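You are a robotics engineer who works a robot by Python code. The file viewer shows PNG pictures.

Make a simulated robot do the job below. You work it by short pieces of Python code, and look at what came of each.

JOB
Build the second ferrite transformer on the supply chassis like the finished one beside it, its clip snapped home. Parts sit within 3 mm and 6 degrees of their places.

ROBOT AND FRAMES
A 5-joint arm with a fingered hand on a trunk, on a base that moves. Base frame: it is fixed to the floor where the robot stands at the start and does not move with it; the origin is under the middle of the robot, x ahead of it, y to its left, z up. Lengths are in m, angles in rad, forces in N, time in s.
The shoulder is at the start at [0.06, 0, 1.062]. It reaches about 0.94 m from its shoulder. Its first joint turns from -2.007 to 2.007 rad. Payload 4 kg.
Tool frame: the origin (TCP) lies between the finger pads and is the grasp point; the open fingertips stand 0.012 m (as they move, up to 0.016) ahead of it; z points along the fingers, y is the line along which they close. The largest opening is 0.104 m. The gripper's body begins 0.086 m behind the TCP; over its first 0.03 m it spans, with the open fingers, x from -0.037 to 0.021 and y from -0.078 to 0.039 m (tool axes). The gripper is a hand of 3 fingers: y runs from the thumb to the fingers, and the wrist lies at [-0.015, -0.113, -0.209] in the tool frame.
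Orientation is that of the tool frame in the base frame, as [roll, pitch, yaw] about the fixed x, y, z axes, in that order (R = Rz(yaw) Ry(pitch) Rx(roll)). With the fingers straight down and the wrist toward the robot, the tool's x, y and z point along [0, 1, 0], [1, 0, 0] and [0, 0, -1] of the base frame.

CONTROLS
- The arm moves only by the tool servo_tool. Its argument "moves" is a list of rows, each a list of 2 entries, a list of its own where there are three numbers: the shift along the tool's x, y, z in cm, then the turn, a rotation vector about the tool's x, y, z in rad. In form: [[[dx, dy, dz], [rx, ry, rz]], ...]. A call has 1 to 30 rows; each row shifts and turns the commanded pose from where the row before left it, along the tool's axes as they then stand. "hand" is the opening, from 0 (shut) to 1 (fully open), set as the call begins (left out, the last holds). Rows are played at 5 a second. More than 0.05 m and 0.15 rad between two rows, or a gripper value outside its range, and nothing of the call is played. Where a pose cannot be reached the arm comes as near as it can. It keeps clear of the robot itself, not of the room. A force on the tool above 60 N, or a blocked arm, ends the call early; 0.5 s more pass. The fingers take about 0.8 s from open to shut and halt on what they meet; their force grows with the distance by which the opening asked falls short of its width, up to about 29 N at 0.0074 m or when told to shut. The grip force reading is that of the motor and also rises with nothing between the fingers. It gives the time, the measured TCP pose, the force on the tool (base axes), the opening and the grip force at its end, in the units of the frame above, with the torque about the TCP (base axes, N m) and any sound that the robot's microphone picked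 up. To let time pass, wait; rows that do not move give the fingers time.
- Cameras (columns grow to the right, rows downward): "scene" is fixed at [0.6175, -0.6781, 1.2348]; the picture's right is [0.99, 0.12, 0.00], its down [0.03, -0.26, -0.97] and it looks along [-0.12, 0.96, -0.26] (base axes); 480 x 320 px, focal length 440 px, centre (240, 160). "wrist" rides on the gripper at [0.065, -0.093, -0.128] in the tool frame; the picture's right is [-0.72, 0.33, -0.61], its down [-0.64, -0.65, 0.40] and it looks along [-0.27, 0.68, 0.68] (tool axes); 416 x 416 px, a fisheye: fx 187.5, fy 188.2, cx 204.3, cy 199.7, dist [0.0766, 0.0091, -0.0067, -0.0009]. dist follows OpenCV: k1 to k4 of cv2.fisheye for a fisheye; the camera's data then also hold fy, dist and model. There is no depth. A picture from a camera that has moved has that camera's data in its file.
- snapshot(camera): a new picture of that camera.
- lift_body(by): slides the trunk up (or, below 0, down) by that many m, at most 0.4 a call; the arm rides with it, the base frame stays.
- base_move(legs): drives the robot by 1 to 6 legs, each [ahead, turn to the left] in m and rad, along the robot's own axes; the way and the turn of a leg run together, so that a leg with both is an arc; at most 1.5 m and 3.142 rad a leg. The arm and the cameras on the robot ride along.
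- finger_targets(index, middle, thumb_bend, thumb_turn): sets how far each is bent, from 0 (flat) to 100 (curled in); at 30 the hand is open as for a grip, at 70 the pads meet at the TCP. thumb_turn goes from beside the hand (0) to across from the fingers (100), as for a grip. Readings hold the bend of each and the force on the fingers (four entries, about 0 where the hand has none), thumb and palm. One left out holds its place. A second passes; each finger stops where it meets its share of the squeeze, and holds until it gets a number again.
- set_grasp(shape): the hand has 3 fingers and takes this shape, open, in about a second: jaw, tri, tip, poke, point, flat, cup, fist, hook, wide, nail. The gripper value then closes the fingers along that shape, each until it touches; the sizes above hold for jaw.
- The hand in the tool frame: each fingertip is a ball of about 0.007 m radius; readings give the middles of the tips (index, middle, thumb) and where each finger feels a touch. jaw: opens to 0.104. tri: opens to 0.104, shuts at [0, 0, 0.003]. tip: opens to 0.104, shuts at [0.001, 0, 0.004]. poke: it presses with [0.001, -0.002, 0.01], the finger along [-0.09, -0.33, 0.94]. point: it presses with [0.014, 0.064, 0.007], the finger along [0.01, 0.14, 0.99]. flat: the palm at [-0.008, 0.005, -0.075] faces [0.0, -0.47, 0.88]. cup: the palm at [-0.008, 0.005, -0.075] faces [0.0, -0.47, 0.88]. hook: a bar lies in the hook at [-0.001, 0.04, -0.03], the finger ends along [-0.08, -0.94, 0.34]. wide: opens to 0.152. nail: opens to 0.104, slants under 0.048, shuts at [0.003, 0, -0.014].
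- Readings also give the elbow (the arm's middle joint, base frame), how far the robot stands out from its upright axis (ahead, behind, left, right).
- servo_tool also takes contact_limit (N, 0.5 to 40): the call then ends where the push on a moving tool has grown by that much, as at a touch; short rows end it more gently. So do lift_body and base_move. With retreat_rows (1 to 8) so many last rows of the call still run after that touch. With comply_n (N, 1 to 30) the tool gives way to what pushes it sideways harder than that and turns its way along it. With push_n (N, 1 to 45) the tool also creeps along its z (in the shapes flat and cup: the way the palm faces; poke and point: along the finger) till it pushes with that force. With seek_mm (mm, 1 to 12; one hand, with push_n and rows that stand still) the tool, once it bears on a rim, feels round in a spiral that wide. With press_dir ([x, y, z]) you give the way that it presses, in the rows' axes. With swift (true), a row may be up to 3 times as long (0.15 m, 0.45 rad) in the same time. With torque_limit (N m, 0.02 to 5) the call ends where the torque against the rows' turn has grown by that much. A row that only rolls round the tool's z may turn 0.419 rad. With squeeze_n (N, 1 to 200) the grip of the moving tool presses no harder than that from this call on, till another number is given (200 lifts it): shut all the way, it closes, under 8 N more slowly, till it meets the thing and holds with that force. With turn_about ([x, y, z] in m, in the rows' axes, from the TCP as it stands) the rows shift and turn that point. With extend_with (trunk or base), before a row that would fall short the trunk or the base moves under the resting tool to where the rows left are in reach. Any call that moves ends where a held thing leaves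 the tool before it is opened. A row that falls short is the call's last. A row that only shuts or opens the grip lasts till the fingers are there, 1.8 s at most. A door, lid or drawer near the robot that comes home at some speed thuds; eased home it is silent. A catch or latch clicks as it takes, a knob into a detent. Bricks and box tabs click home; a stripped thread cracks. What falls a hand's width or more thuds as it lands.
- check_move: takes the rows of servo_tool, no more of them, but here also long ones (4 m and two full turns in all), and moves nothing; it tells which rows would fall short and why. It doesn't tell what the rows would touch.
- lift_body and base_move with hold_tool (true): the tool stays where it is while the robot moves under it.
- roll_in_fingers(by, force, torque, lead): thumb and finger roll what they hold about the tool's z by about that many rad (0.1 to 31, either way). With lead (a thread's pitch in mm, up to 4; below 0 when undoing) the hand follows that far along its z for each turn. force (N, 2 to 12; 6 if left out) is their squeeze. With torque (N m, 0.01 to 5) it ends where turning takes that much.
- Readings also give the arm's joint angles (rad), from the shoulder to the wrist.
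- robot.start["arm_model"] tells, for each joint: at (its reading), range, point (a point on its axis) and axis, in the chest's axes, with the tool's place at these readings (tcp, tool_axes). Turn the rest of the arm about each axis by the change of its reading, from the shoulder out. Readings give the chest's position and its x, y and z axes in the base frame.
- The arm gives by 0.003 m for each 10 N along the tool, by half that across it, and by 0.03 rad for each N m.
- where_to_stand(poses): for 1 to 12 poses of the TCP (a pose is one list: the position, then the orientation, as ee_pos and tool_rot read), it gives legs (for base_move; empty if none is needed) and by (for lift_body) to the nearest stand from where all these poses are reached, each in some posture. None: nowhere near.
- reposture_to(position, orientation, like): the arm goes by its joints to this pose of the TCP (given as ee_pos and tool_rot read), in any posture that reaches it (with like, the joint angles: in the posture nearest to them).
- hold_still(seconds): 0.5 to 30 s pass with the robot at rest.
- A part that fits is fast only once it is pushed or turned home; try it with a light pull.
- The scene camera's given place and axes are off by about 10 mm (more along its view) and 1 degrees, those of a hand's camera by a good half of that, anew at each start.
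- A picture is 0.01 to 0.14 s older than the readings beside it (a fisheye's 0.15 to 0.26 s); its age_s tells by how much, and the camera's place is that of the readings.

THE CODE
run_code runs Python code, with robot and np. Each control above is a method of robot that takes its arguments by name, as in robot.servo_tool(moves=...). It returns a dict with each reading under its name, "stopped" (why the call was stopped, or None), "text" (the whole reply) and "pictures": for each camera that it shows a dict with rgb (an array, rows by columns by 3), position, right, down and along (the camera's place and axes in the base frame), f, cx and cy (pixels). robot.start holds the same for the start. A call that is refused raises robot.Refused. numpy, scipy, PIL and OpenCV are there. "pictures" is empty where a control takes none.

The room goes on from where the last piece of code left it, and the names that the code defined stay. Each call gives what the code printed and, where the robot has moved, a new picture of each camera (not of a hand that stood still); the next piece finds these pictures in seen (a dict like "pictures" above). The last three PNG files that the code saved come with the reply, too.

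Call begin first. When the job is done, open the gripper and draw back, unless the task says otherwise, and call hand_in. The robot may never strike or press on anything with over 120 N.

Request:
begin()

```text
The code runs in /workdir/runs/start0.
time: 0.0
ee_pos: [0.3657, 0.2344, 1.0185]
tool_rot: [3.14, -0.006, 2.176]
force: [0.2, 0.1, -0.1]
moment: [0.05, -0.05, -0.01]
opening: 0.1035
grasp_force: 0.0
shape: jaw
bend: [30.0, 30.0, 30.0, 97.0]
finger forces: [0.0, 0.0, 0.0, 0.0, 0.0, 0.0]
fingertips: [[0.0064, 0.0583, 0.0034], [-0.0106, 0.0584, 0.004], [0.0003, -0.0589, 0.0011]]
joint angles: [-0.614, -0.23, 0.0, 2.41, 0.0, 0.316, 0.01]
elbow: [0.0267, -0.0244, 1.4013]
trunk travel left (down, up): [-0.575, 0.415]
robot x, y, heading: [-0.0008, 0.0039, -0.0]
stands out: [0.44, 0.286, 0.326, 0.326]
chest position: [0.0001, -0.0001, 1.0608]
chest axes: [[1.0, 0.0, 0.0], [0.0, 1.0, -0.0001], [0.0, 0.0001, 1.0]]
at 0 s; pictures: scene, wrist
```

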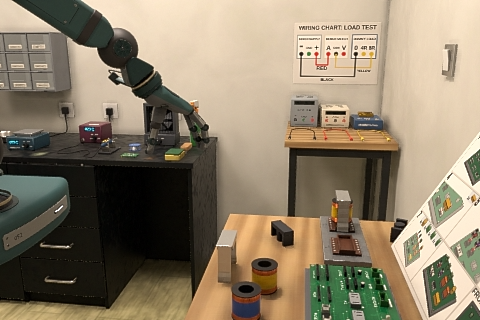

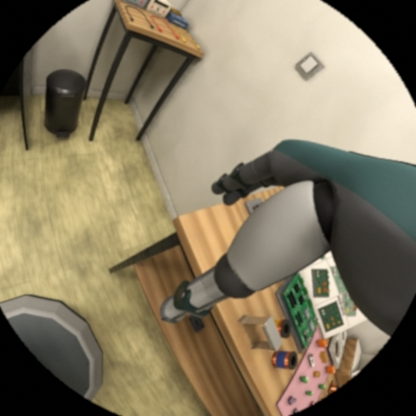

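```python
from PIL import Image
import cv2
s=robot.start
print({k:v for k,v in s.items() if k not in('pictures','text')})
for c,p in s['pictures'].items():
    print(c,{k:v for k,v in p.items() if k!='rgb'})
im=Image.fromarray(s['pictures']['scene']['rgb'])
im.crop((180,160,480,320)).resize((1500,800),Image.LANCZOS).save('a.png')
im.resize((1440,960),Image.LANCZOS).save('b.png')
Image.fromarray(s['pictures']['wrist']['rgb']).resize((1248,1248),Image.LANCZOS).save('c.png')
```

```text
{'stopped': None, 'time': 0.0, 'ee_pos': [0.3657, 0.2344, 1.0185], 'tool_rot': [3.14, -0.006, 2.176], 'force': [0.2, 0.1, -0.1], 'moment': [0.05, -0.05, -0.01], 'opening': 0.1035, 'grasp_force': 0.0, 'shape': 'jaw', 'bend': [30.0, 30.0, 30.0, 97.0], 'finger forces': [0.0, 0.0, 0.0, 0.0, 0.0, 0.0], 'fingertips': [[0.0064, 0.0583, 0.0034], [-0.0106, 0.0584, 0.004], [0.0003, -0.0589, 0.0011]], 'joint angles': [-0.614, -0.23, 0.0, 2.41, 0.0, 0.316, 0.01], 'elbow': [0.0267, -0.0244, 1.4013], 'trunk travel left (down, up)': [-0.575, 0.415], 'robot x, y, heading': [-0.0008, 0.0039, -0.0], 'stands out': [0.44, 0.286, 0.326, 0.326], 'chest position': [0.0001, -0.0001, 1.0608], 'chest axes': [[1.0, 0.0, 0.0], [0.0, 1.0, -0.0001], [0.0, 0.0001, 1.0]], 'arm_model': {'at': [-0.61366, -0.22986, 0.0, 2.4103, 0.0, 0.31538, 0.01117], 'range': [[-1.95477, 1.95477], [-0.31416, 2.70526], [0.0, 0.0], [0.03491, 2.56563], [0.0, 0.0], [-2.00713, 2.00713], [-3.00197, 3.00197]], 'point': [[0.06, -0.0001, -0.0999], [0.06, -0.0001, 0.0001], [0.041, -0.0135, 0.0992], [0.0265, -0.0237, 0.339], [0.1201, 0.0422, 0.3047], [0.2817, 0.156, 0.1666], [0.3161, 0.1803, 0.1107]], 'axis': [[0.0, 0.0001, -1.0], [-0.5759, 0.8175, 0.0001], [0.0, 0.0, 0.0], [-0.5759, 0.8175, 0.0001], [0.0, 0.0, 0.0], [-0.5759, 0.8175, 0.0001], [0.492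, 0.3466, -0.7986]], 'slides': [False, False, False, False, False, False, False], 'tcp': [0.3657, 0.2341, -0.0425], 'tool_axes': [[-0.5685, 0.8226, 0.0068], [0.8227, 0.5685, 0.0], [-0.0039, 0.0056, -1.0]]}}
scene {'position': array([ 0.6175, -0.6781,  1.2348]), 'right': array([0.9927, 0.1204, 0.    ]), 'down': array([ 0.0314, -0.2586, -0.9655]), 'along': array([-0.1163,  0.9585, -0.2605]), 'f': 439.6, 'cx': 240.0, 'cy': 160.0, 'age_s': 0.106}
wrist {'position': array([0.2537, 0.2338, 1.1464]), 'right': array([ 0.6783, -0.4099,  0.6098]), 'down': array([-0.1746, -0.8961, -0.4081]), 'along': array([ 0.7137,  0.1704, -0.6794]), 'f': 187.5, 'cx': 204.3, 'cy': 199.7, 'fy': 188.2, 'dist': array([ 0.0766,  0.0091, -0.0067, -0.0009]), 'model': 'fisheye', 'age_s': 0.242}
at 0 s; pictures: a.png, b.png, c.png
```

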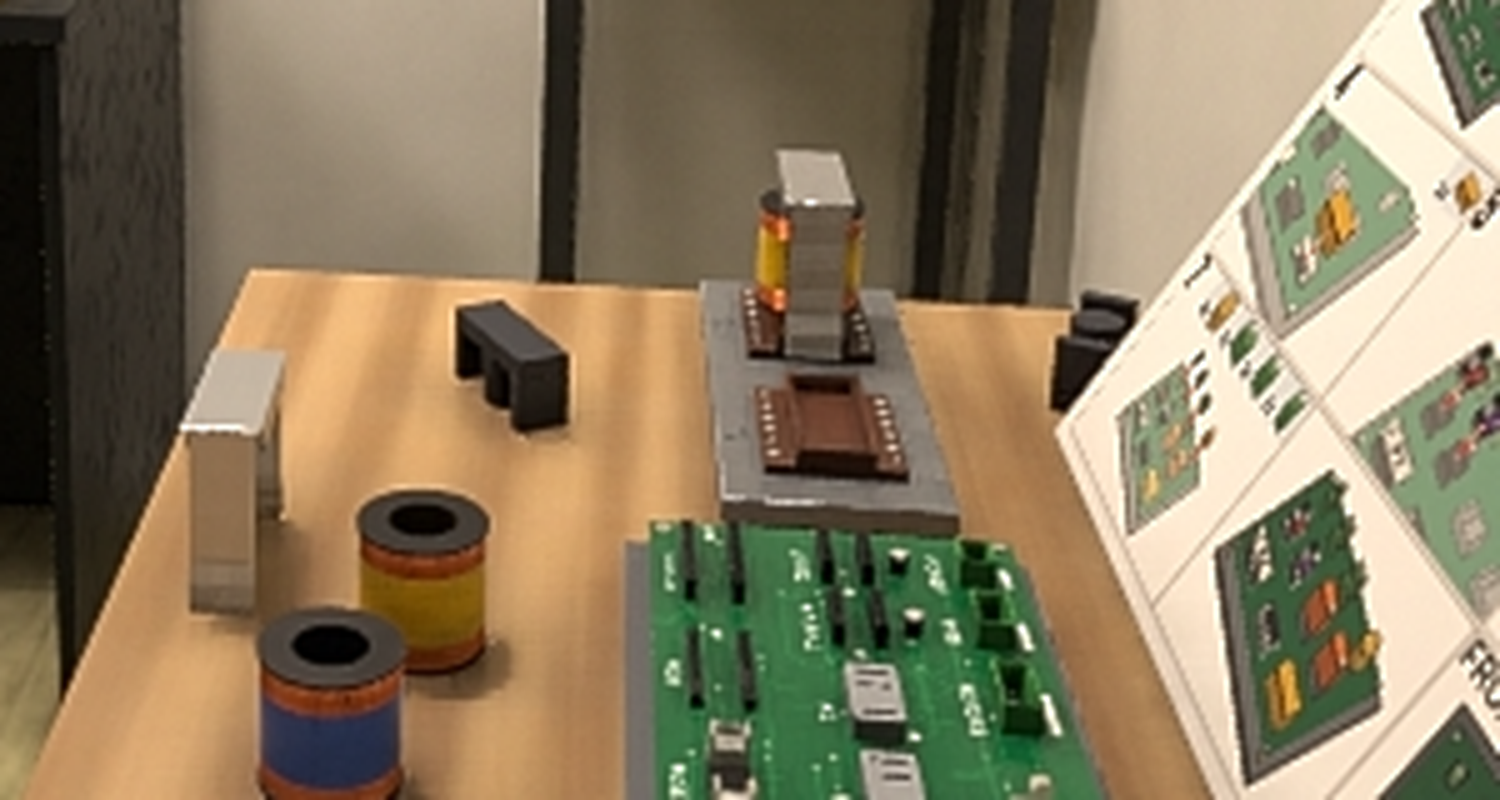

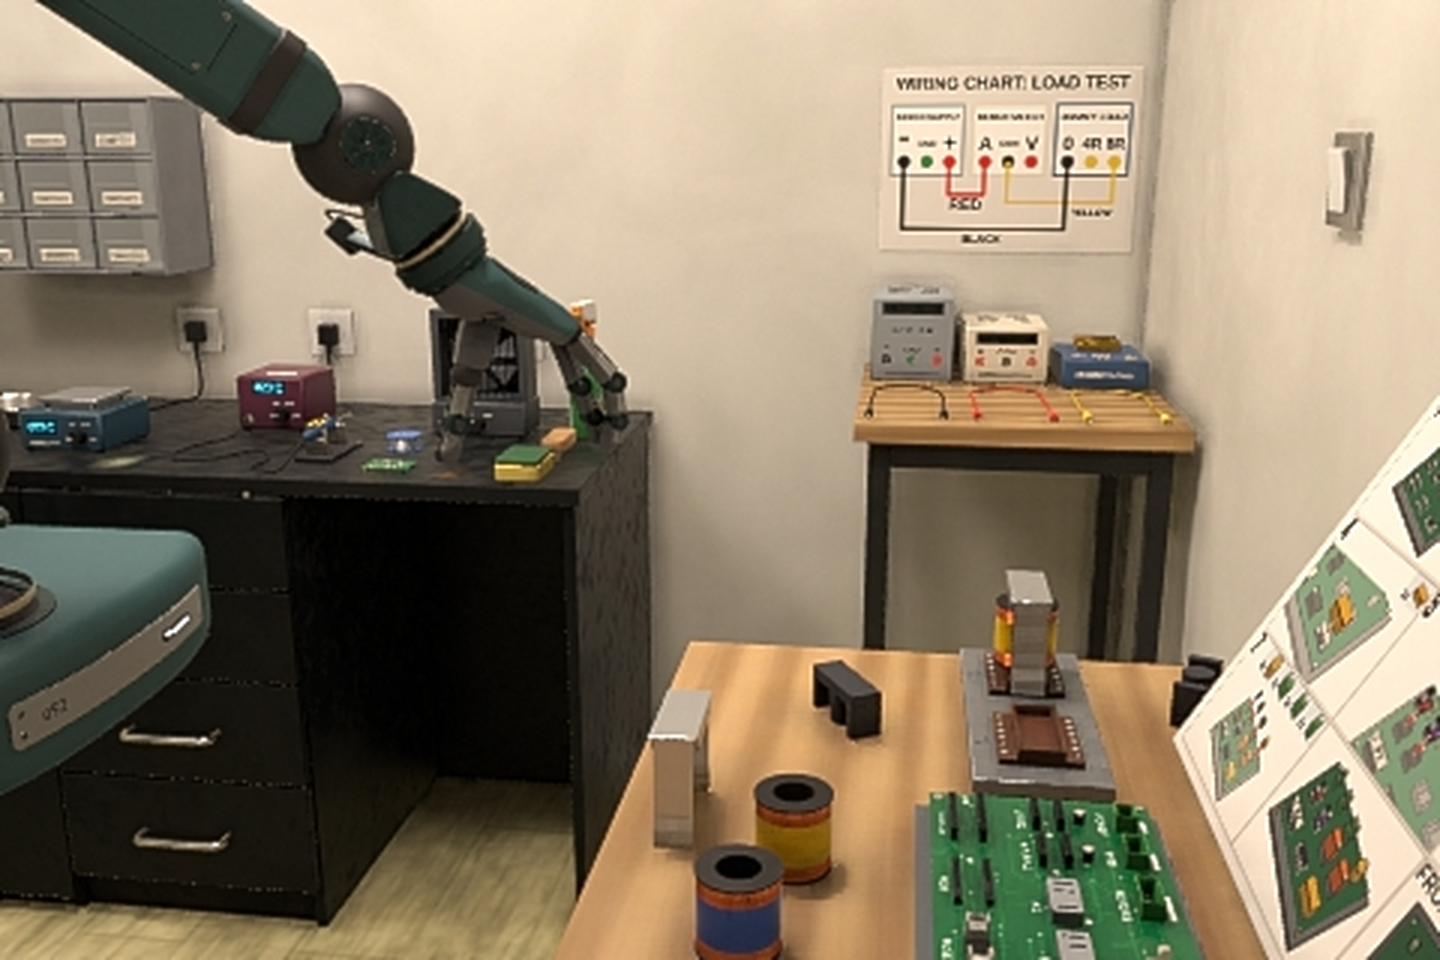

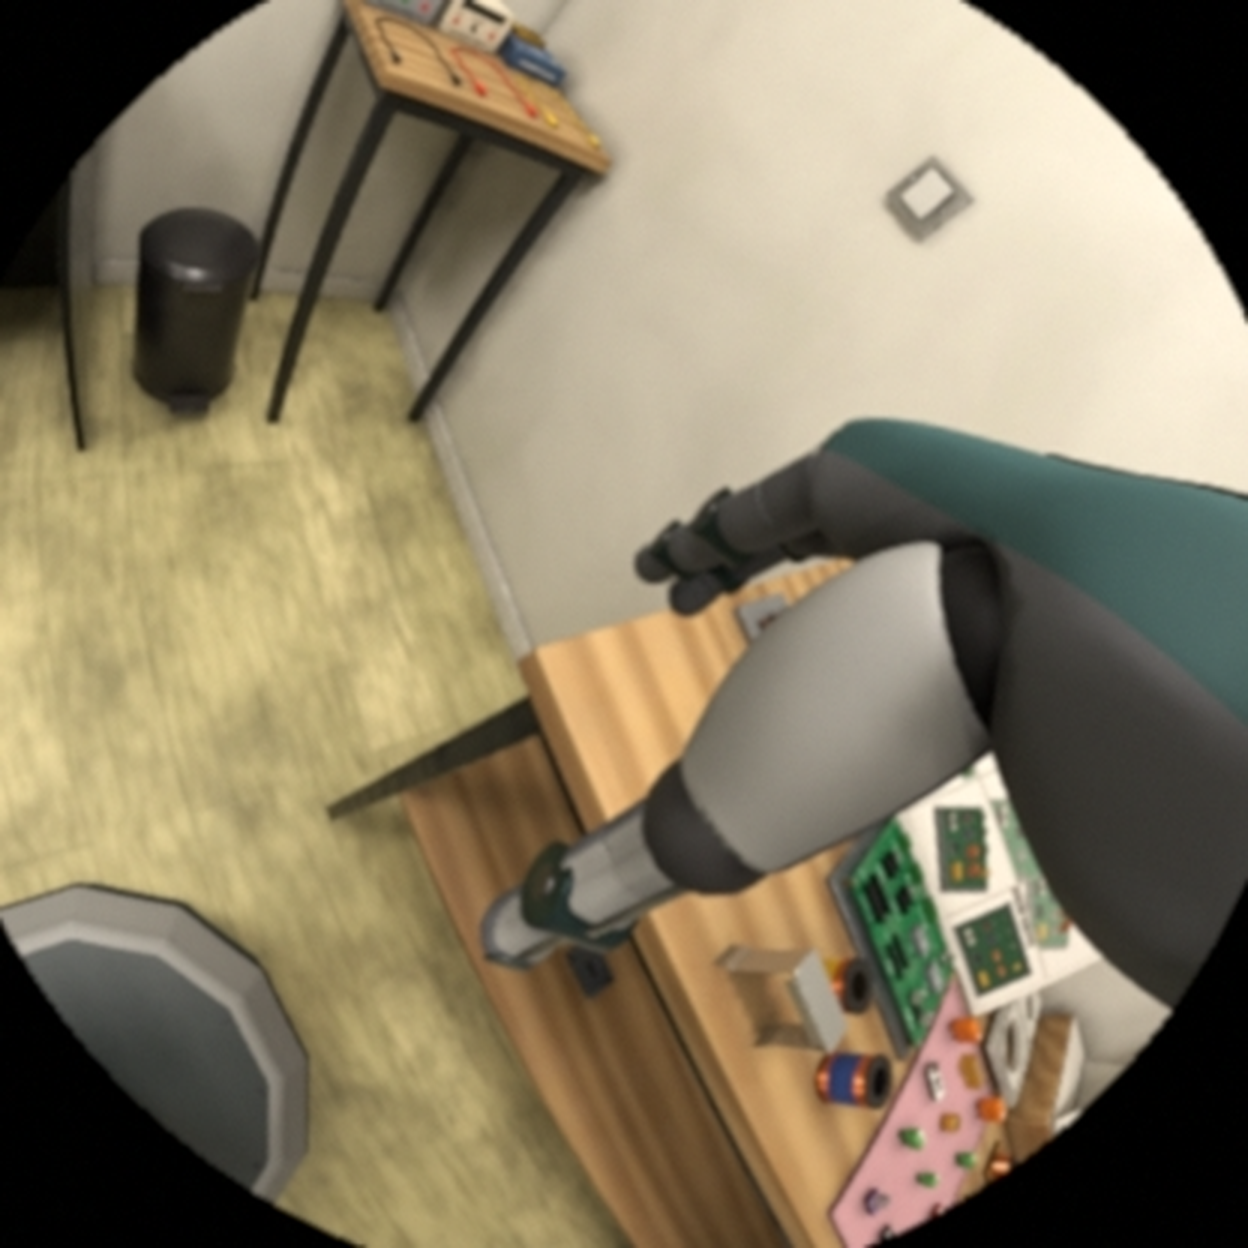

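```python
from scipy.spatial.transform import Rotation as Rot
np.set_printoptions(precision=4,suppress=True,linewidth=150)
def camR(p): return np.stack([p['right'],p['down'],p['along']],1)
def ray(p,u,v):
    if p.get('model')=='fisheye':
        x=(u-p['cx'])/p['f']; y=(v-p['cy'])/p['fy']; td=np.hypot(x,y); k=p['dist']; t=td
        for _ in range(20):
            t=t-(t*(1+k[0]*t**2+k[1]*t**4+k[2]*t**6+k[3]*t**8)-td)/(1+3*k[0]*t**2+5*k[1]*t**4+7*k[2]*t**6+9*k[3]*t**8)
        d=np.array([np.sin(t)*x/max(td,1e-9),np.sin(t)*y/max(td,1e-9),np.cos(t)])
    else:
        d=np.array([(u-p['cx'])/p['f'],(v-p['cy'])/p['f'],1.]); d/=np.linalg.norm(d)
    return np.array(p['position']),camR(p)@d
def proj(p,X):
    X=np.atleast_2d(X); c=(X-p['position'])@camR(p)
    if p.get('model')=='fisheye':
        r=np.hypot(c[:,0],c[:,1]); t=np.arctan2(r,c[:,2]); k=p['dist']
        td=t*(1+k[0]*t**2+k[1]*t**4+k[2]*t**6+k[3]*t**8)
        return np.stack([p['cx']+p['f']*td*c[:,0]/np.maximum(r,1e-9),p['cy']+p['fy']*td*c[:,1]/np.maximum(r,1e-9)],1)
    return np.stack([p['cx']+p['f']*c[:,0]/c[:,2],p['cy']+p['f']*c[:,1]/c[:,2]],1)
def tri(obs):
    A=np.zeros((3,3));b=np.zeros(3);rs=[]
    for p,u,v in obs:
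        o,d=ray(p,u,v);M=np.eye(3)-np.outer(d,d);A+=M;b+=M@o;rs.append((o,M))
    X=np.linalg.solve(A,b)
    return X,[round(float(np.linalg.norm(M@(X-o))),4) for o,M in rs]
def onz(p,u,v,z):
    o,d=ray(p,u,v);return o+d*(z-o[2])/d[2]
S0=s['pictures']['scene'];W0=s['pictures']['wrist']
print('blue top',tri([(S0,738/3,866/3),(W0,880/3,1080/3)]))
print('yellow top',tri([(S0,794/3,792/3),(W0,856/3,985/3)]))
print('table corner',tri([(S0,690/3,642/3),(W0,537/3,650/3)]))
print('clip top',tri([(S0,680/3,715/3),(W0,818/3,1000/3)]))
```

```text
blue top (array([ 0.5608, -0.128 ,  0.8983]), [0.0018, 0.0018])
yellow top (array([ 0.5822, -0.0463,  0.8951]), [0.0025, 0.0025])
table corner (array([0.4796, 0.2872, 0.8418]), [0.0041, 0.0041])
clip top (array([ 0.5142, -0.0013,  0.9141]), [0.002, 0.002])
at 0 s; pictures: none, as the robot has not moved
```

```python
def A(x,y): return 180+x/5-0.4,160+y/5-0.4
for n,(x,y),z in [('core near bottom L',(515,432),.842),('core near bottom R',(568,425),.842),('core far bottom L',(458,378),.842),
 ('chassis near L',(722,520),.842),('chassis near R',(960,535),.842),('chassis far L',(700,282),.852),('chassis far R',(893,292),.852),
 ('socket near L',(765,472),.852),('socket near R',(908,480),.852),('fin near L',(748,358),.852),('fin near R',(875,362),.852),
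 ('core2 near L',(1053,408),.842),('clip near L',(192,612),.842),('clip near R',(255,612),.842),('clip far R',(283,518),.842),('yellow',(423,650),.842),('poster corner',(1058,430),.842),('poster corner',(1058,430),.86)]:
    print(n,onz(S0,*A(x,y),z))
print(s['text'])
```

```text
core near bottom L [0.6053 0.1257 0.842 ]
core near bottom R [0.6262 0.1345 0.842 ]
core far bottom L [0.5802 0.1735 0.842 ]
chassis near L [0.6825 0.0628 0.842 ]
chassis near R [0.7672 0.0619 0.842 ]
chassis far L [0.6848 0.2675 0.852 ]
chassis far R [0.7702 0.2661 0.852 ]
socket near L [0.6991 0.0831 0.852 ]
socket near R [0.7511 0.083  0.852 ]
fin near L [0.7003 0.186  0.852 ]
fin near R [0.7525 0.1883 0.852 ]
core2 near L [0.8222 0.1739 0.842 ]
clip near L [ 0.5006 -0.0235  0.842 ]
clip near R [ 0.5218 -0.0209  0.842 ]
clip far R [0.5228 0.045  0.842 ]
yellow [ 0.5797 -0.0376  0.842 ]
poster corner [0.82   0.1535 0.842 ]
poster corner [0.8107 0.1154 0.86  ]
time: 0.0
ee_pos: [0.3657, 0.2344, 1.0185]
tool_rot: [3.14, -0.006, 2.176]
force: [0.2, 0.1, -0.1]
moment: [0.05, -0.05, -0.01]
opening: 0.1035
grasp_force: 0.0
shape: jaw
bend: [30.0, 30.0, 30.0, 97.0]
finger forces: [0.0, 0.0, 0.0, 0.0, 0.0, 0.0]
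fingertips: [[0.0064, 0.0583, 0.0034], [-0.0106, 0.0584, 0.004], [0.0003, -0.0589, 0.0011]]
joint angles: [-0.614, -0.23, 0.0, 2.41, 0.0, 0.316, 0.01]
elbow: [0.0267, -0.0244, 1.4013]
trunk travel left (down, up): [-0.575, 0.415]
robot x, y, heading: [-0.0008, 0.0039, -0.0]
stands out: [0.44, 0.286, 0.326, 0.326]
chest position: [0.0001, -0.0001, 1.0608]
chest axes: [[1.0, 0.0, 0.0], [0.0, 1.0, -0.0001], [0.0, 0.0001, 1.0]]
at 0 s; pictures: none, as the robot has not moved
```

```python
import pickle
last=dict(s)
LOG=[]
def Rof(r): return Rot.from_euler('xyz',r['tool_rot']).as_matrix()
def upd(r,show=True,tag=None):
    global last
    last=r
    if r.get('pictures'):
        LOG.append(dict(tag=tag,pos=np.array(r['ee_pos']),R=Rof(r),pics=r['pictures'],r={k:v for k,v in r.items() if k!='pictures'}))
    if show:
        R=Rof(r)
        print('#%d'%(len(LOG)-1),'pos',np.array(r['ee_pos']),'yaw %.2f'%np.degrees(np.arctan2(R[1,1],R[0,1])),'z',R[:,2],'F',r['force'],'open',r['opening'],'g',r['grasp_force'],'stop',r['stopped'])
    return r
def shoulder():
    c=np.array(last['chest position']);ax=np.array(last['chest axes'])
    return c+0.06*ax[0]
def Rdown(a,pitch=0.):
    # a: heading of tool y; pitch>0: fingers lean outward
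    R=np.array([[-np.sin(a),np.cos(a),0],[np.cos(a),np.sin(a),0],[0,0,-1.]])
    return R@Rot.from_rotvec([-pitch,0,0]).as_matrix()
def head(p):
    d=np.array(p)[:2]-shoulder()[:2]
    return np.arctan2(d[1],d[0])-np.arcsin(0.015/np.linalg.norm(d))
def rows_to(p,R,step=0.03,rstep=0.1,p0=None,R0=None,follow=False,pitch=0):
    p0=np.array(last['ee_pos']) if p0 is None else p0; R0=Rof(last) if R0 is None else R0
    p=np.array(p,float)
    rv=Rot.from_matrix(R0.T@R).as_rotvec()
    n=int(max(1,np.ceil(np.linalg.norm(p-p0)/step),np.ceil(np.linalg.norm(rv)/rstep)))
    rows=[];pc=p0;Rc=R0
    for i in range(1,n+1):
        pn=p0+(p-p0)*i/n;Rn=R0@Rot.from_rotvec(rv*i/n).as_matrix()
        rows.append([(Rc.T@(pn-pc)*100).tolist(),Rot.from_matrix(Rc.T@Rn).as_rotvec().tolist()]);pc=pn;Rc=Rn
    return rows
def go(p,pitch=0.,R=None,step=0.03,tag=None,show=True,**kw):
    if R is None: R=Rdown(head(p),pitch)
    rows=rows_to(p,R,step)
    return upd(robot.servo_tool(moves=rows,**kw),show,tag)
def save(p,name,box=None,k=3):
    im=Image.fromarray(p['rgb'])
    if box: im=im.crop(box)
    im.resize((im.width*k,im.height*k),Image.BICUBIC).save(name)
print(Rdown(0,0.2))
r=go([0.52,0.02,1.03])
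print(r['text'])
save(r['pictures']['wrist'],'a.png')
```

```text
[[ 0.      0.9801  0.1987]
 [ 1.      0.      0.    ]
 [ 0.      0.1987 -0.9801]]
#-1 pos [0.5202 0.0197 1.0302] yaw 0.76 z [-0.0006 -0.001  -1.    ] F [0.5, 0.3, -0.3] open 0.1035 g 0.1 stop None
time: 2.5
ee_pos: [0.5202, 0.0197, 1.0302]
tool_rot: [-3.141, 0.001, 1.584]
force: [0.5, 0.3, -0.3]
moment: [0.01, 0.01, 0.01]
opening: 0.1035
grasp_force: 0.1
shape: jaw
bend: [30.0, 30.0, 30.0, 97.0]
finger forces: [0.1, 0.1, 0.0, 0.0, 0.0, 0.0]
fingertips: [[0.0064, 0.0583, 0.0034], [-0.0106, 0.0584, 0.004], [0.0003, -0.0589, 0.0011]]
joint angles: [-0.012, -0.019, 0.0, 2.169, 0.0, 0.347, 0.0]
elbow: [0.092, 0.0016, 1.3992]
joints allow a turn about the tool's z of: [0.0, 0.0]
trunk travel left (down, up): [-0.575, 0.415]
robot x, y, heading: [-0.0008, 0.0039, -0.0]
stands out: [0.597, 0.286, 0.326, 0.326]
chest position: [0.0001, -0.0001, 1.0608]
chest axes: [[1.0, 0.0, 0.0], [0.0, 1.0, -0.0001], [0.0, 0.0001, 1.0]]
Traceback (most recent call last):
  File "code4", line 46, in <module>
    save(r['pictures']['wrist'],'a.png')
         ~~~~~~~~~~~~~^^^^^^^^^
KeyError: 'wrist'
at 2 s; pictures: scene, wrist
```

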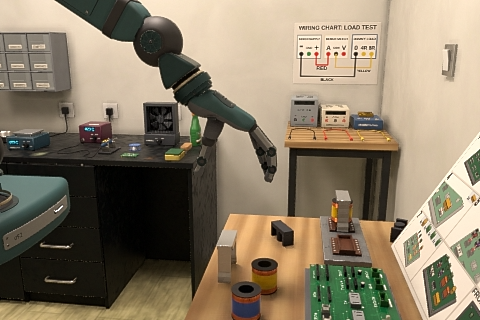

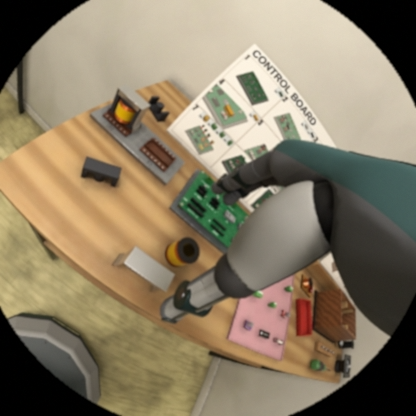

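```python
def snap(tag=None,n=1,cams=('wrist','scene')):
    out={}
    for c in cams:
        ims=[]
        for i in range(n):
            r=robot.snapshot(camera=c); p=r['pictures'][c]; ims.append(p['rgb'].astype(float))
        p=dict(p); p['rgb']=np.clip(np.mean(ims,0)+.5,0,255).astype(np.uint8); out[c]=p
    LOG.append(dict(tag=tag,pos=np.array(last['ee_pos']),R=Rof(last),pics=out,r={k:v for k,v in last.items() if k!='pictures'}))
    print('snap #',len(LOG)-1)
    return out
r=robot.snapshot(camera='wrist');print(r.keys(),r['text'])
P=snap(n=3)
save(P['wrist'],'a.png',(60,60,240,320),5)
```

```text
dict_keys(['stopped', 'text', 'taken', 'pictures']) taken
snap # 0
at 2 s; pictures: a.png
```

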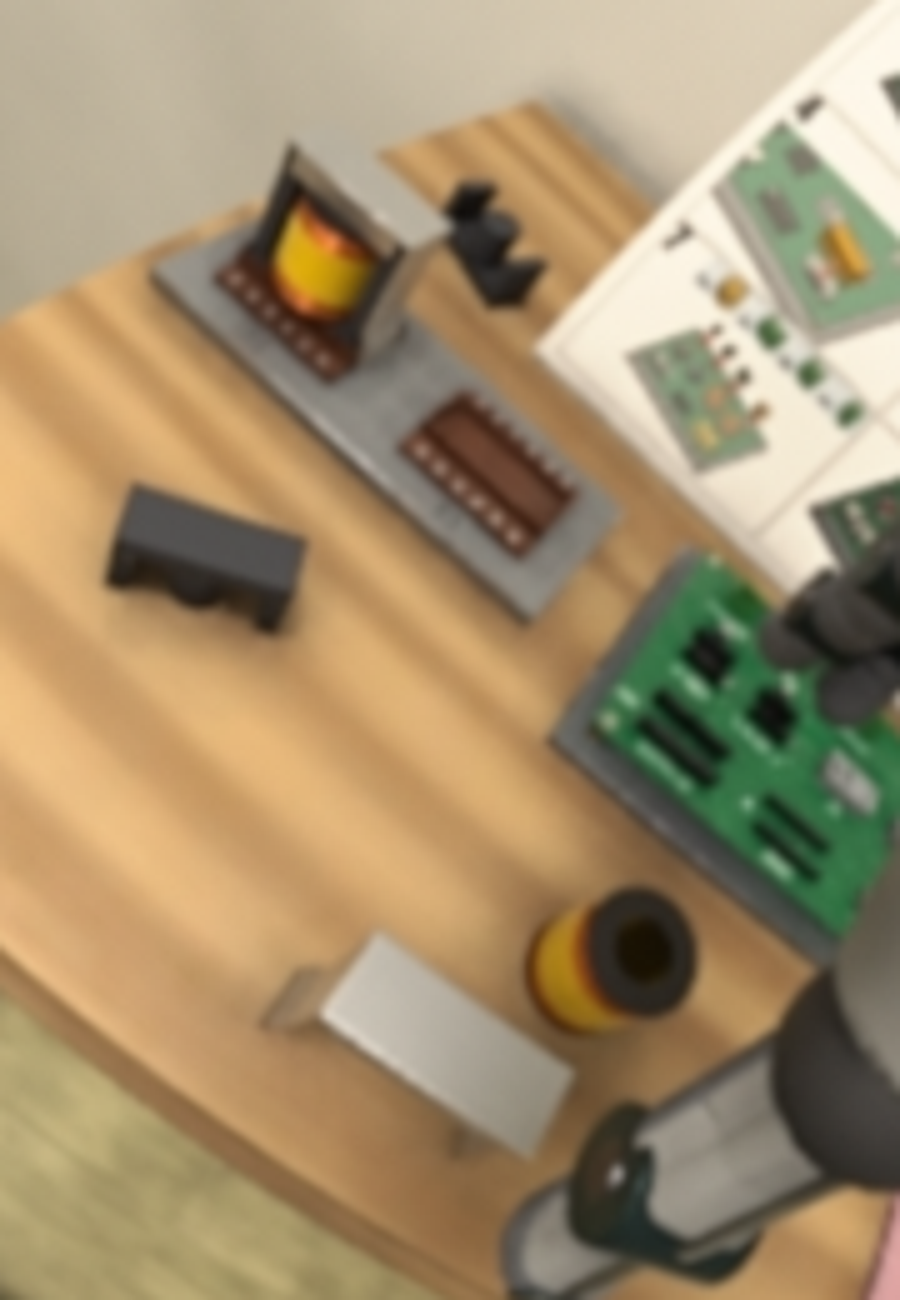

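```python
def virt(p,target,fov=0.2,size=900,up=(0,0,1)):
    o=np.array(p['position']);a=np.array(target)-o;D=np.linalg.norm(a);a/=D
    r=np.cross(a,up);r/=np.linalg.norm(r);d=np.cross(a,r)
    f=size*D/fov
    q=dict(position=o,right=r,down=d,along=a,f=f,cx=size/2-.5,cy=size/2-.5)
    uu,vv=np.meshgrid(np.arange(size),np.arange(size))
    X=o+a+((uu.ravel()-q['cx'])/f)[:,None]*r+((vv.ravel()-q['cy'])/f)[:,None]*d
    m=proj(p,X).astype(np.float32).reshape(size,size,2)
    q['rgb']=cv2.remap(p['rgb'],m[...,0],m[...,1],cv2.INTER_CUBIC)
    return q
def sv(q,name,gamma=1.):
    im=q['rgb'] if isinstance(q,dict) else q
    Image.fromarray((255*(im/255.)**gamma).astype(np.uint8)).save(name)
go([0.62,0.10,1.0]);P=snap(n=3)
sv(virt(P['wrist'],[0.72,0.17,0.87],0.32),'a.png',.8)
go([0.70,0.13,0.98]);P=snap(n=3)
sv(virt(P['wrist'],[0.73,0.19,0.87],0.28),'b.png',.8)
```

```text
#0 pos [0.6213 0.1007 1.0005] yaw 8.61 z [-0.0026 -0.0004 -1.    ] F [-0.6, 0.4, 0.2] open 0.1035 g 0.2 stop None
snap # 1
#1 pos [0.6986 0.131  0.9799] yaw 9.92 z [-0.0041  0.0023 -1.    ] F [0.1, 0.1, 0.6] open 0.1039 g 0.0 stop None
snap # 2
at 5 s; pictures: scene, wrist, a.png, b.png
```

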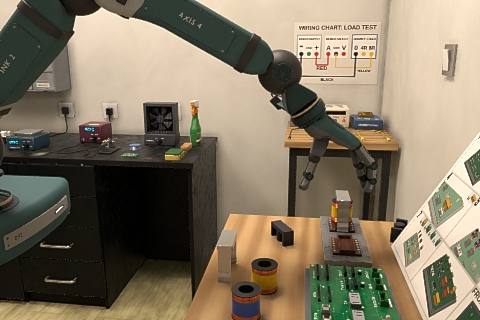

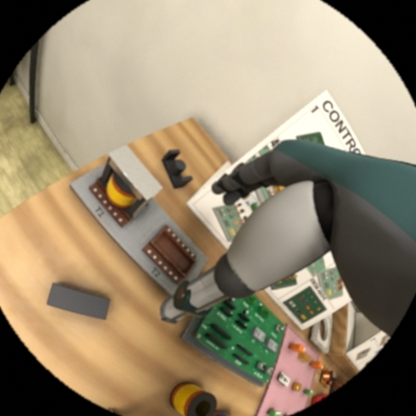

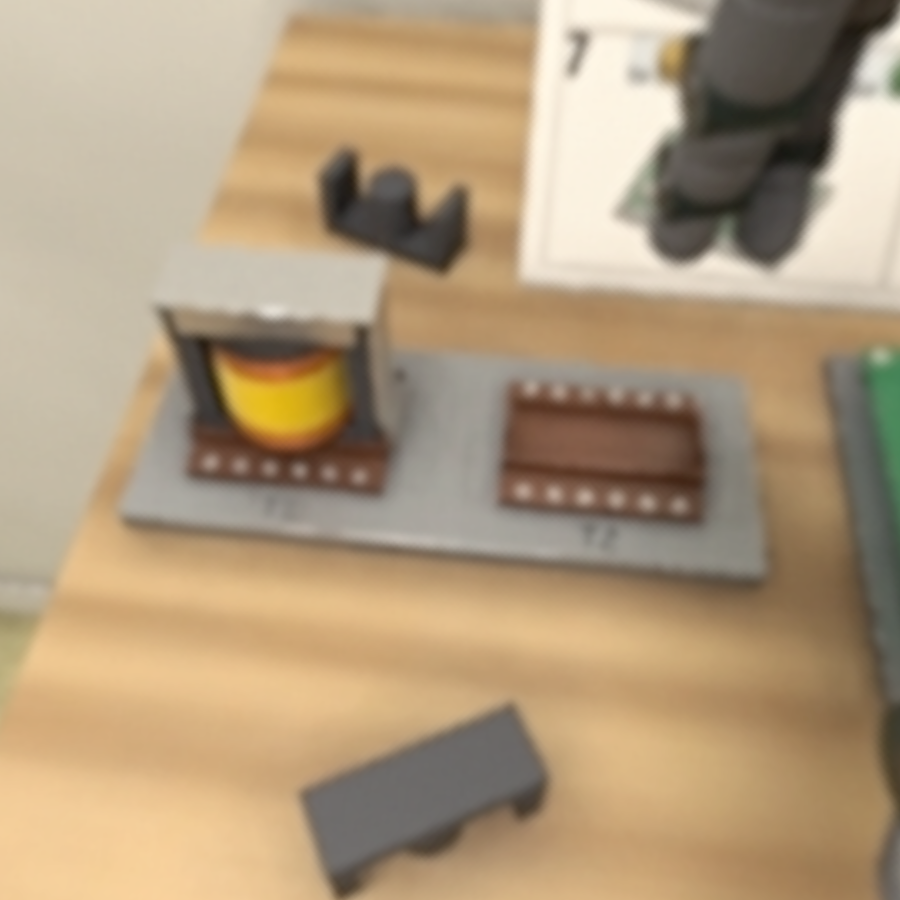

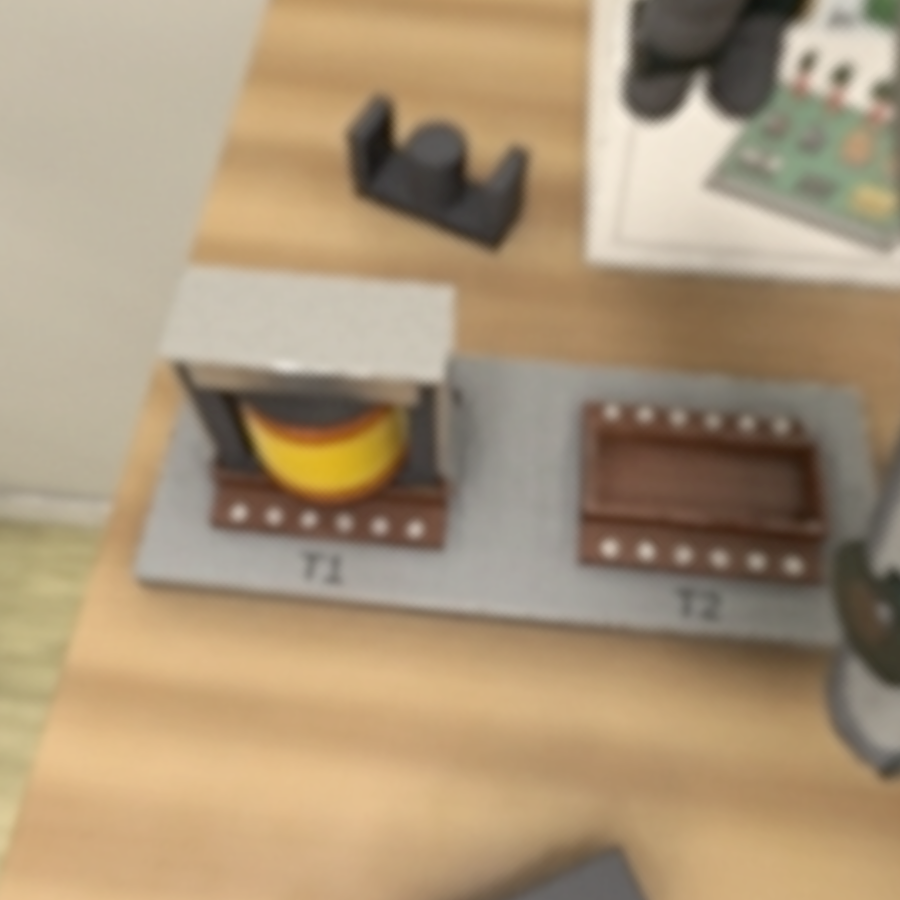

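```python
go([0.70,0.12,0.92]);P=snap(n=3)
sv(virt(P['wrist'],[0.73,0.19,0.87],0.25),'a.png',.8)
go([0.71,0.12,0.95],pitch=0.3)
go([0.73,0.12,0.935],pitch=0.6);P=snap(n=3)
sv(virt(P['wrist'],[0.73,0.20,0.88],0.2),'b.png',.7)
print(last['text'])
```

```text
#2 pos [0.7005 0.1199 0.9206] yaw 9.35 z [ 0.0078 -0.0007 -1.    ] F [0.6, 0.4, 0.5] open 0.1039 g 0.0 stop None
snap # 3
#3 pos [0.7116 0.1194 0.9489] yaw 9.31 z [ 0.2919  0.0436 -0.9554] F [-0.3, -0.5, -0.1] open 0.1039 g 0.1 stop None
#3 pos [0.7287 0.1189 0.9341] yaw 8.87 z [ 0.5594  0.0861 -0.8244] F [-0.3, 0.3, 0.0] open 0.1039 g 0.0 stop None
snap # 4
time: 8.2
ee_pos: [0.7287, 0.1189, 0.9341]
tool_rot: [2.54, 0.001, 1.725]
force: [-0.3, 0.3, 0.0]
moment: [0.01, 0.04, 0.03]
opening: 0.1039
grasp_force: 0.0
shape: jaw
bend: [30.0, 30.0, 30.0, 97.0]
finger forces: [0.0, 0.0, 0.0, 0.1, 0.1, 0.0]
fingertips: [[0.0064, 0.0583, 0.0034], [-0.0106, 0.0584, 0.004], [0.0003, -0.0589, 0.0011]]
joint angles: [-0.154, 0.637, 0.0, 1.89, 0.0, -0.632, -0.002]
elbow: [0.2899, 0.0386, 1.3107]
joints allow a turn about the tool's z of: [0.0, 0.0]
trunk travel left (down, up): [-0.575, 0.415]
robot x, y, heading: [-0.0008, 0.0039, -0.0]
stands out: [0.79, 0.286, 0.326, 0.326]
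chest position: [0.0003, -0.0001, 1.0608]
chest axes: [[1.0, 0.0, -0.0002], [0.0, 1.0, -0.0001], [0.0002, 0.0001, 1.0]]
at 8 s; pictures: scene, wrist, a.png, b.png
```

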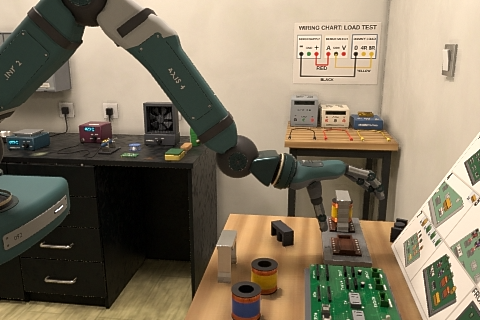

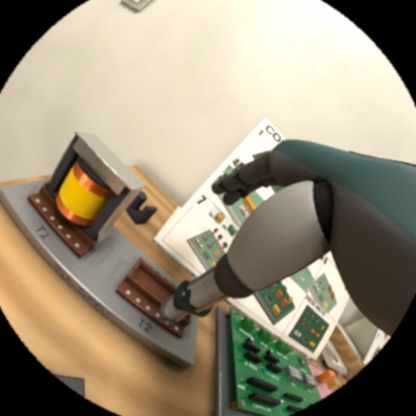

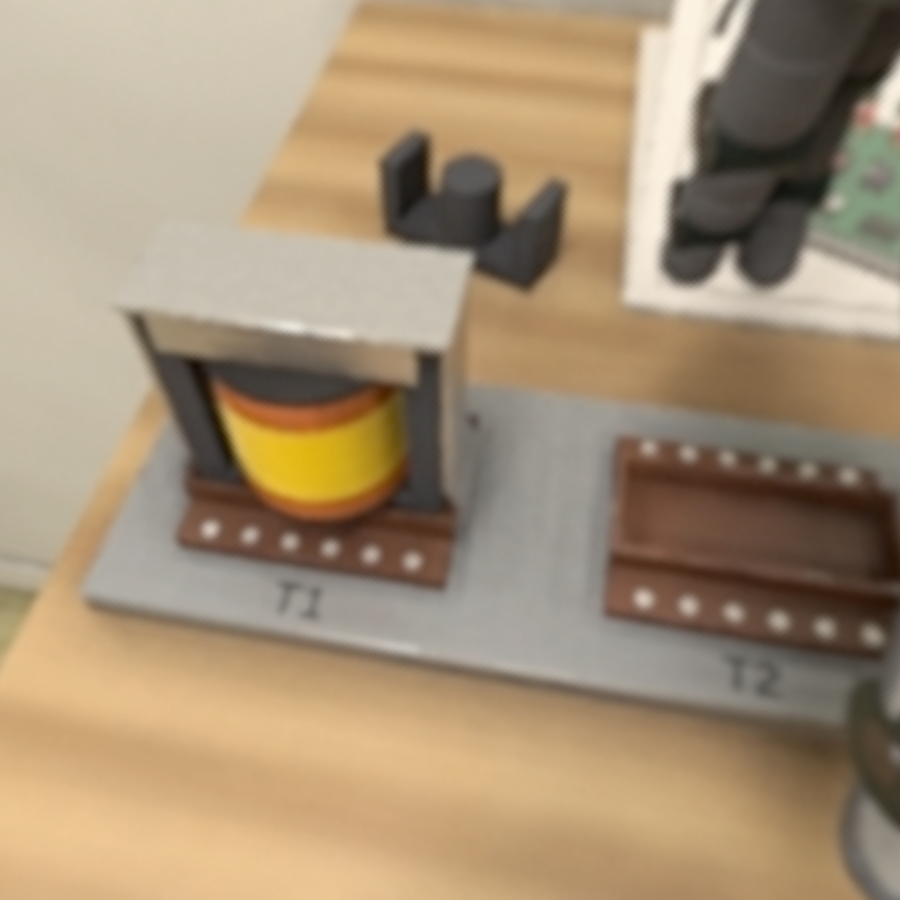

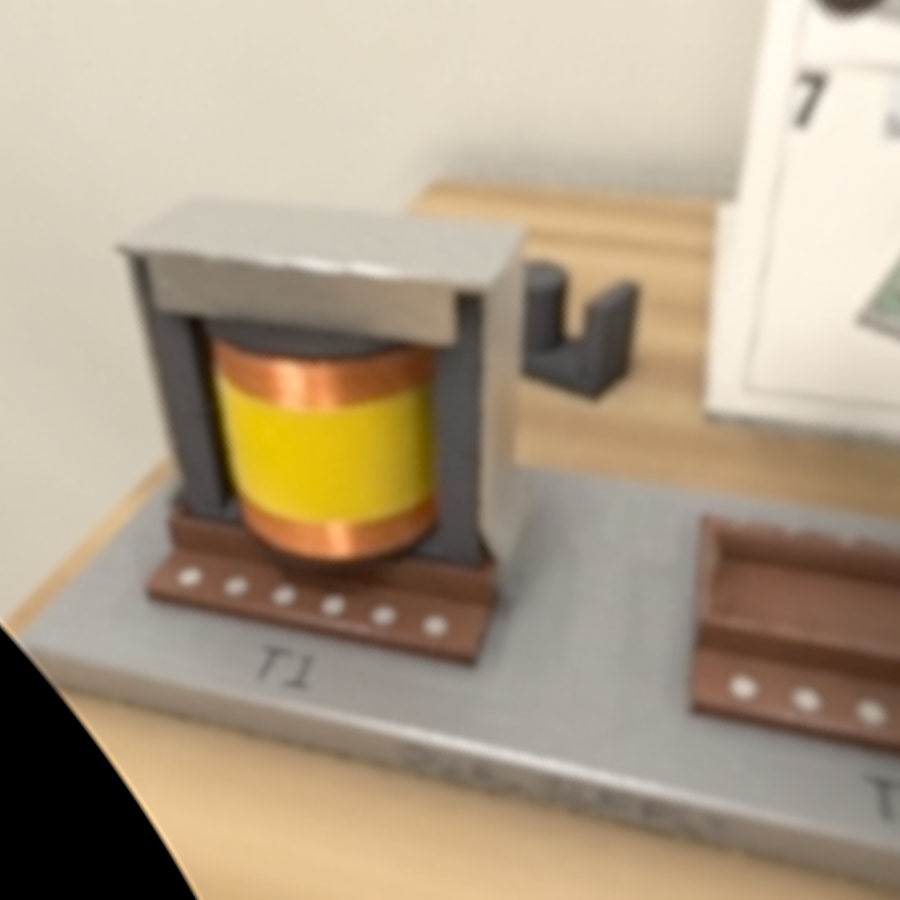

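```python
go([0.72,0.10,0.97],pitch=0.5)
views=[([0.72,0.06,0.96],0.5),([0.70,0.05,0.94],0.2),([0.71,0.06,0.93],0.0),([0.73,0.07,0.97],-0.25),([0.75,0.12,0.99],-0.4),([0.76,0.17,1.0],-0.3),([0.76,0.18,0.99],0.0),([0.72,0.18,0.99],0.2),([0.65,0.15,0.98],0.2),([0.64,0.08,0.94],0.0)]
for p,pt in views:
    go(p,pitch=pt); robot.hold_still(seconds=0.5); P=snap(n=2)
ims=[cv2.resize(L['pics']['wrist']['rgb'],(416,416)) for L in LOG[5:]]
while len(ims)<12: ims.append(np.zeros_like(ims[0]))
sv(np.vstack([np.hstack(ims[i:i+4]) for i in (0,4,8)]),'a.png')
```

```text
#4 pos [0.7193 0.0999 0.9702] yaw 7.23 z [ 0.4697  0.0619 -0.8806] F [0.1, 0.0, -0.3] open 0.1039 g 0.1 stop None
#4 pos [0.7211 0.06   0.9613] yaw 3.70 z [ 0.4832  0.0324 -0.8749] F [-0.7, -0.2, -0.7] open 0.1039 g 0.0 stop None
snap # 5
#5 pos [0.6998 0.049  0.9399] yaw 3.27 z [ 0.1952  0.0071 -0.9807] F [0.2, 0.7, 0.2] open 0.1039 g 0.0 stop None
snap # 6
#6 pos [0.7105 0.0595 0.9308] yaw 4.14 z [-0.0013 -0.0041 -1.    ] F [0.5, 0.1, 0.9] open 0.1039 g 0.1 stop None
snap # 7
#7 pos [0.7296 0.071  0.9701] yaw 4.67 z [-0.2453 -0.019  -0.9693] F [0.0, 0.3, -0.1] open 0.1039 g 0.1 stop None
snap # 8
#8 pos [0.7492 0.1187 0.9909] yaw 8.76 z [-0.3831 -0.0623 -0.9216] F [1.2, -0.4, -0.8] open 0.1039 g 0.1 stop None
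snap # 9
#9 pos [0.7578 0.1707 0.9993] yaw 12.19 z [-0.2889 -0.0603 -0.9555] F [-0.2, 0.5, 0.8] open 0.1039 g 0.0 stop None
snap # 10
#10 pos [0.7619 0.1799 0.9907] yaw 12.96 z [ 0.004  0.003 -1.   ] F [-0.4, -0.5, 1.4] open 0.1039 g 0.1 stop None
snap # 11
#11 pos [0.7211 0.1805 0.9903] yaw 13.89 z [ 0.1946  0.0471 -0.9797] F [0.0, -0.5, 0.5] open 0.1039 g 0.1 stop None
snap # 12
#12 pos [0.6482 0.1499 0.9807] yaw 12.93 z [ 0.1889  0.0413 -0.9811] F [-0.5, 0.6, -0.2] open 0.1039 g 0.1 stop None
snap # 13
#13 pos [0.6426 0.0795 0.9404] yaw 6.37 z [-0.0046 -0.0005 -1.    ] F [-0.3, -0.7, 0.3] open 0.1039 g 0.0 stop None
snap # 14
at 25 s; pictures: scene, wrist, a.png
```

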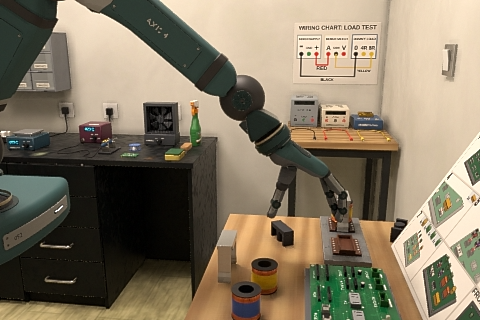

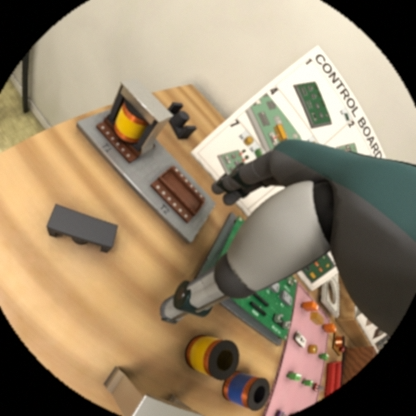

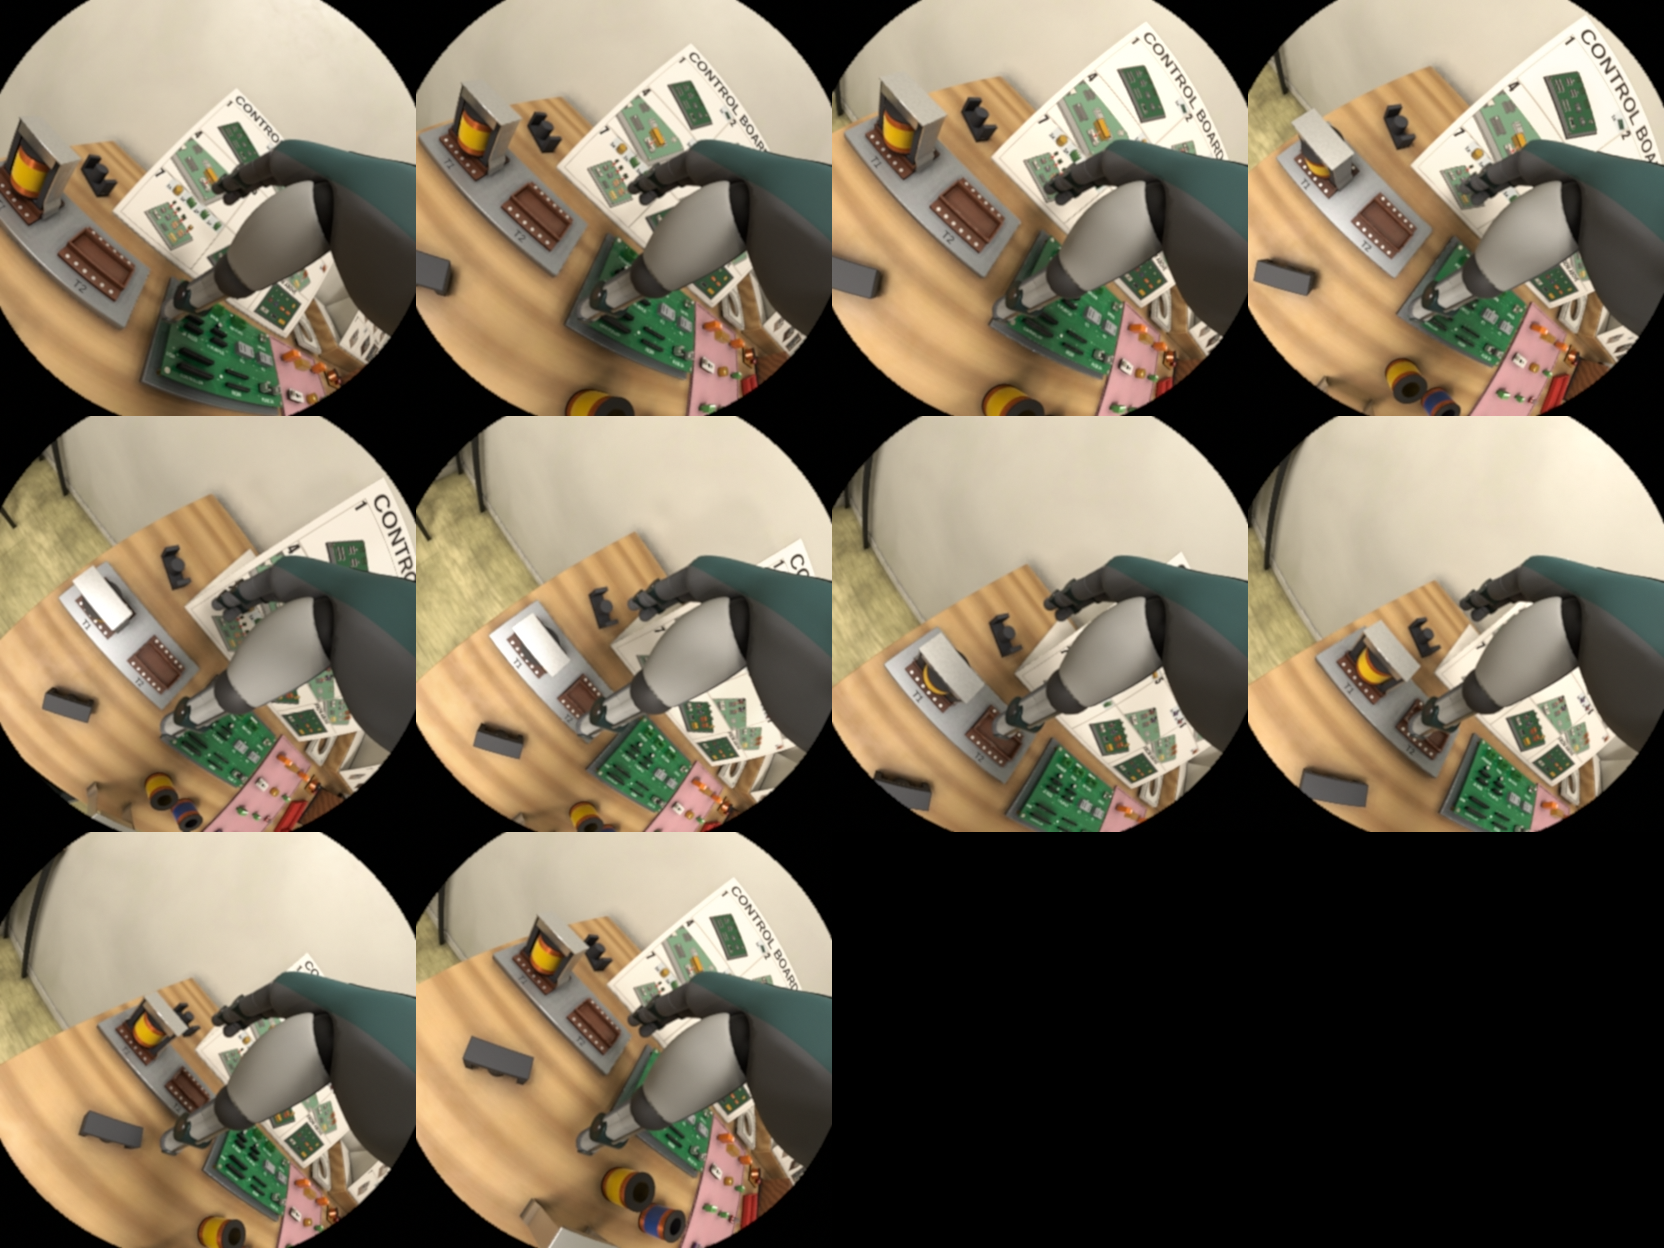

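```python
def ortho(p,c,z,half=(0.06,0.11),res=0.00025):
    # picture: up = +x, left = +y
    nx=int(2*half[0]/res);ny=int(2*half[1]/res)
    jj,ii=np.meshgrid(np.arange(ny),np.arange(nx))
    X=np.stack([c[0]+half[0]-(ii.ravel()+.5)*res,c[1]+half[1]-(jj.ravel()+.5)*res,np.full(ii.size,z)],1)
    m=proj(p,X).astype(np.float32).reshape(nx,ny,2)
    return cv2.remap(p['rgb'],m[...,0],m[...,1],cv2.INTER_CUBIC)
# relative pose of the camera in tool frame for each log
for i,L in enumerate(LOG[:6]):
    p=L['pics']['wrist'];print(L['R'].T@(p['position']-L['pos']),(L['R'].T@camR(p)).T.ravel())
ims=[ortho(LOG[i]['pics']['wrist'],(0.725,0.165),0.857,res=0.0005) for i in range(15)]
ims.append(ortho(LOG[0]['pics']['scene'],(0.725,0.165),0.857,res=0.0005))
for im in ims:
    im[::40,:]=(im[::40,:]*.7).astype(np.uint8);im[:,::40]=(im[:,::40]*.7).astype(np.uint8)
sv(np.vstack([np.hstack(ims[i:i+4]) for i in (0,4,8,12)]),'a.png')
```

```text
[ 0.0655 -0.091  -0.1274] [-0.7201  0.3257 -0.6127 -0.6393 -0.6546  0.4035 -0.2696  0.6823  0.6797]
[ 0.0638 -0.0922 -0.1277] [-0.7203  0.3254 -0.6126 -0.6397 -0.6532  0.4051 -0.2684  0.6837  0.6786]
[ 0.0642 -0.0923 -0.1292] [-0.7184  0.3268 -0.6141 -0.6422 -0.6508  0.4049 -0.2673  0.6853  0.6774]
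[ 0.0636 -0.0947 -0.1267] [-0.72    0.3264 -0.6125 -0.6403 -0.6529  0.4046 -0.2679  0.6836  0.679 ]
[ 0.063  -0.0928 -0.1276] [-0.7176  0.3279 -0.6145 -0.6421 -0.6531  0.4015 -0.2697  0.6826  0.6792]
[ 0.0625 -0.0923 -0.128 ] [-0.719   0.3285 -0.6124 -0.6411 -0.6538  0.4019 -0.2683  0.6816  0.6806]
at 25 s; pictures: a.png
```

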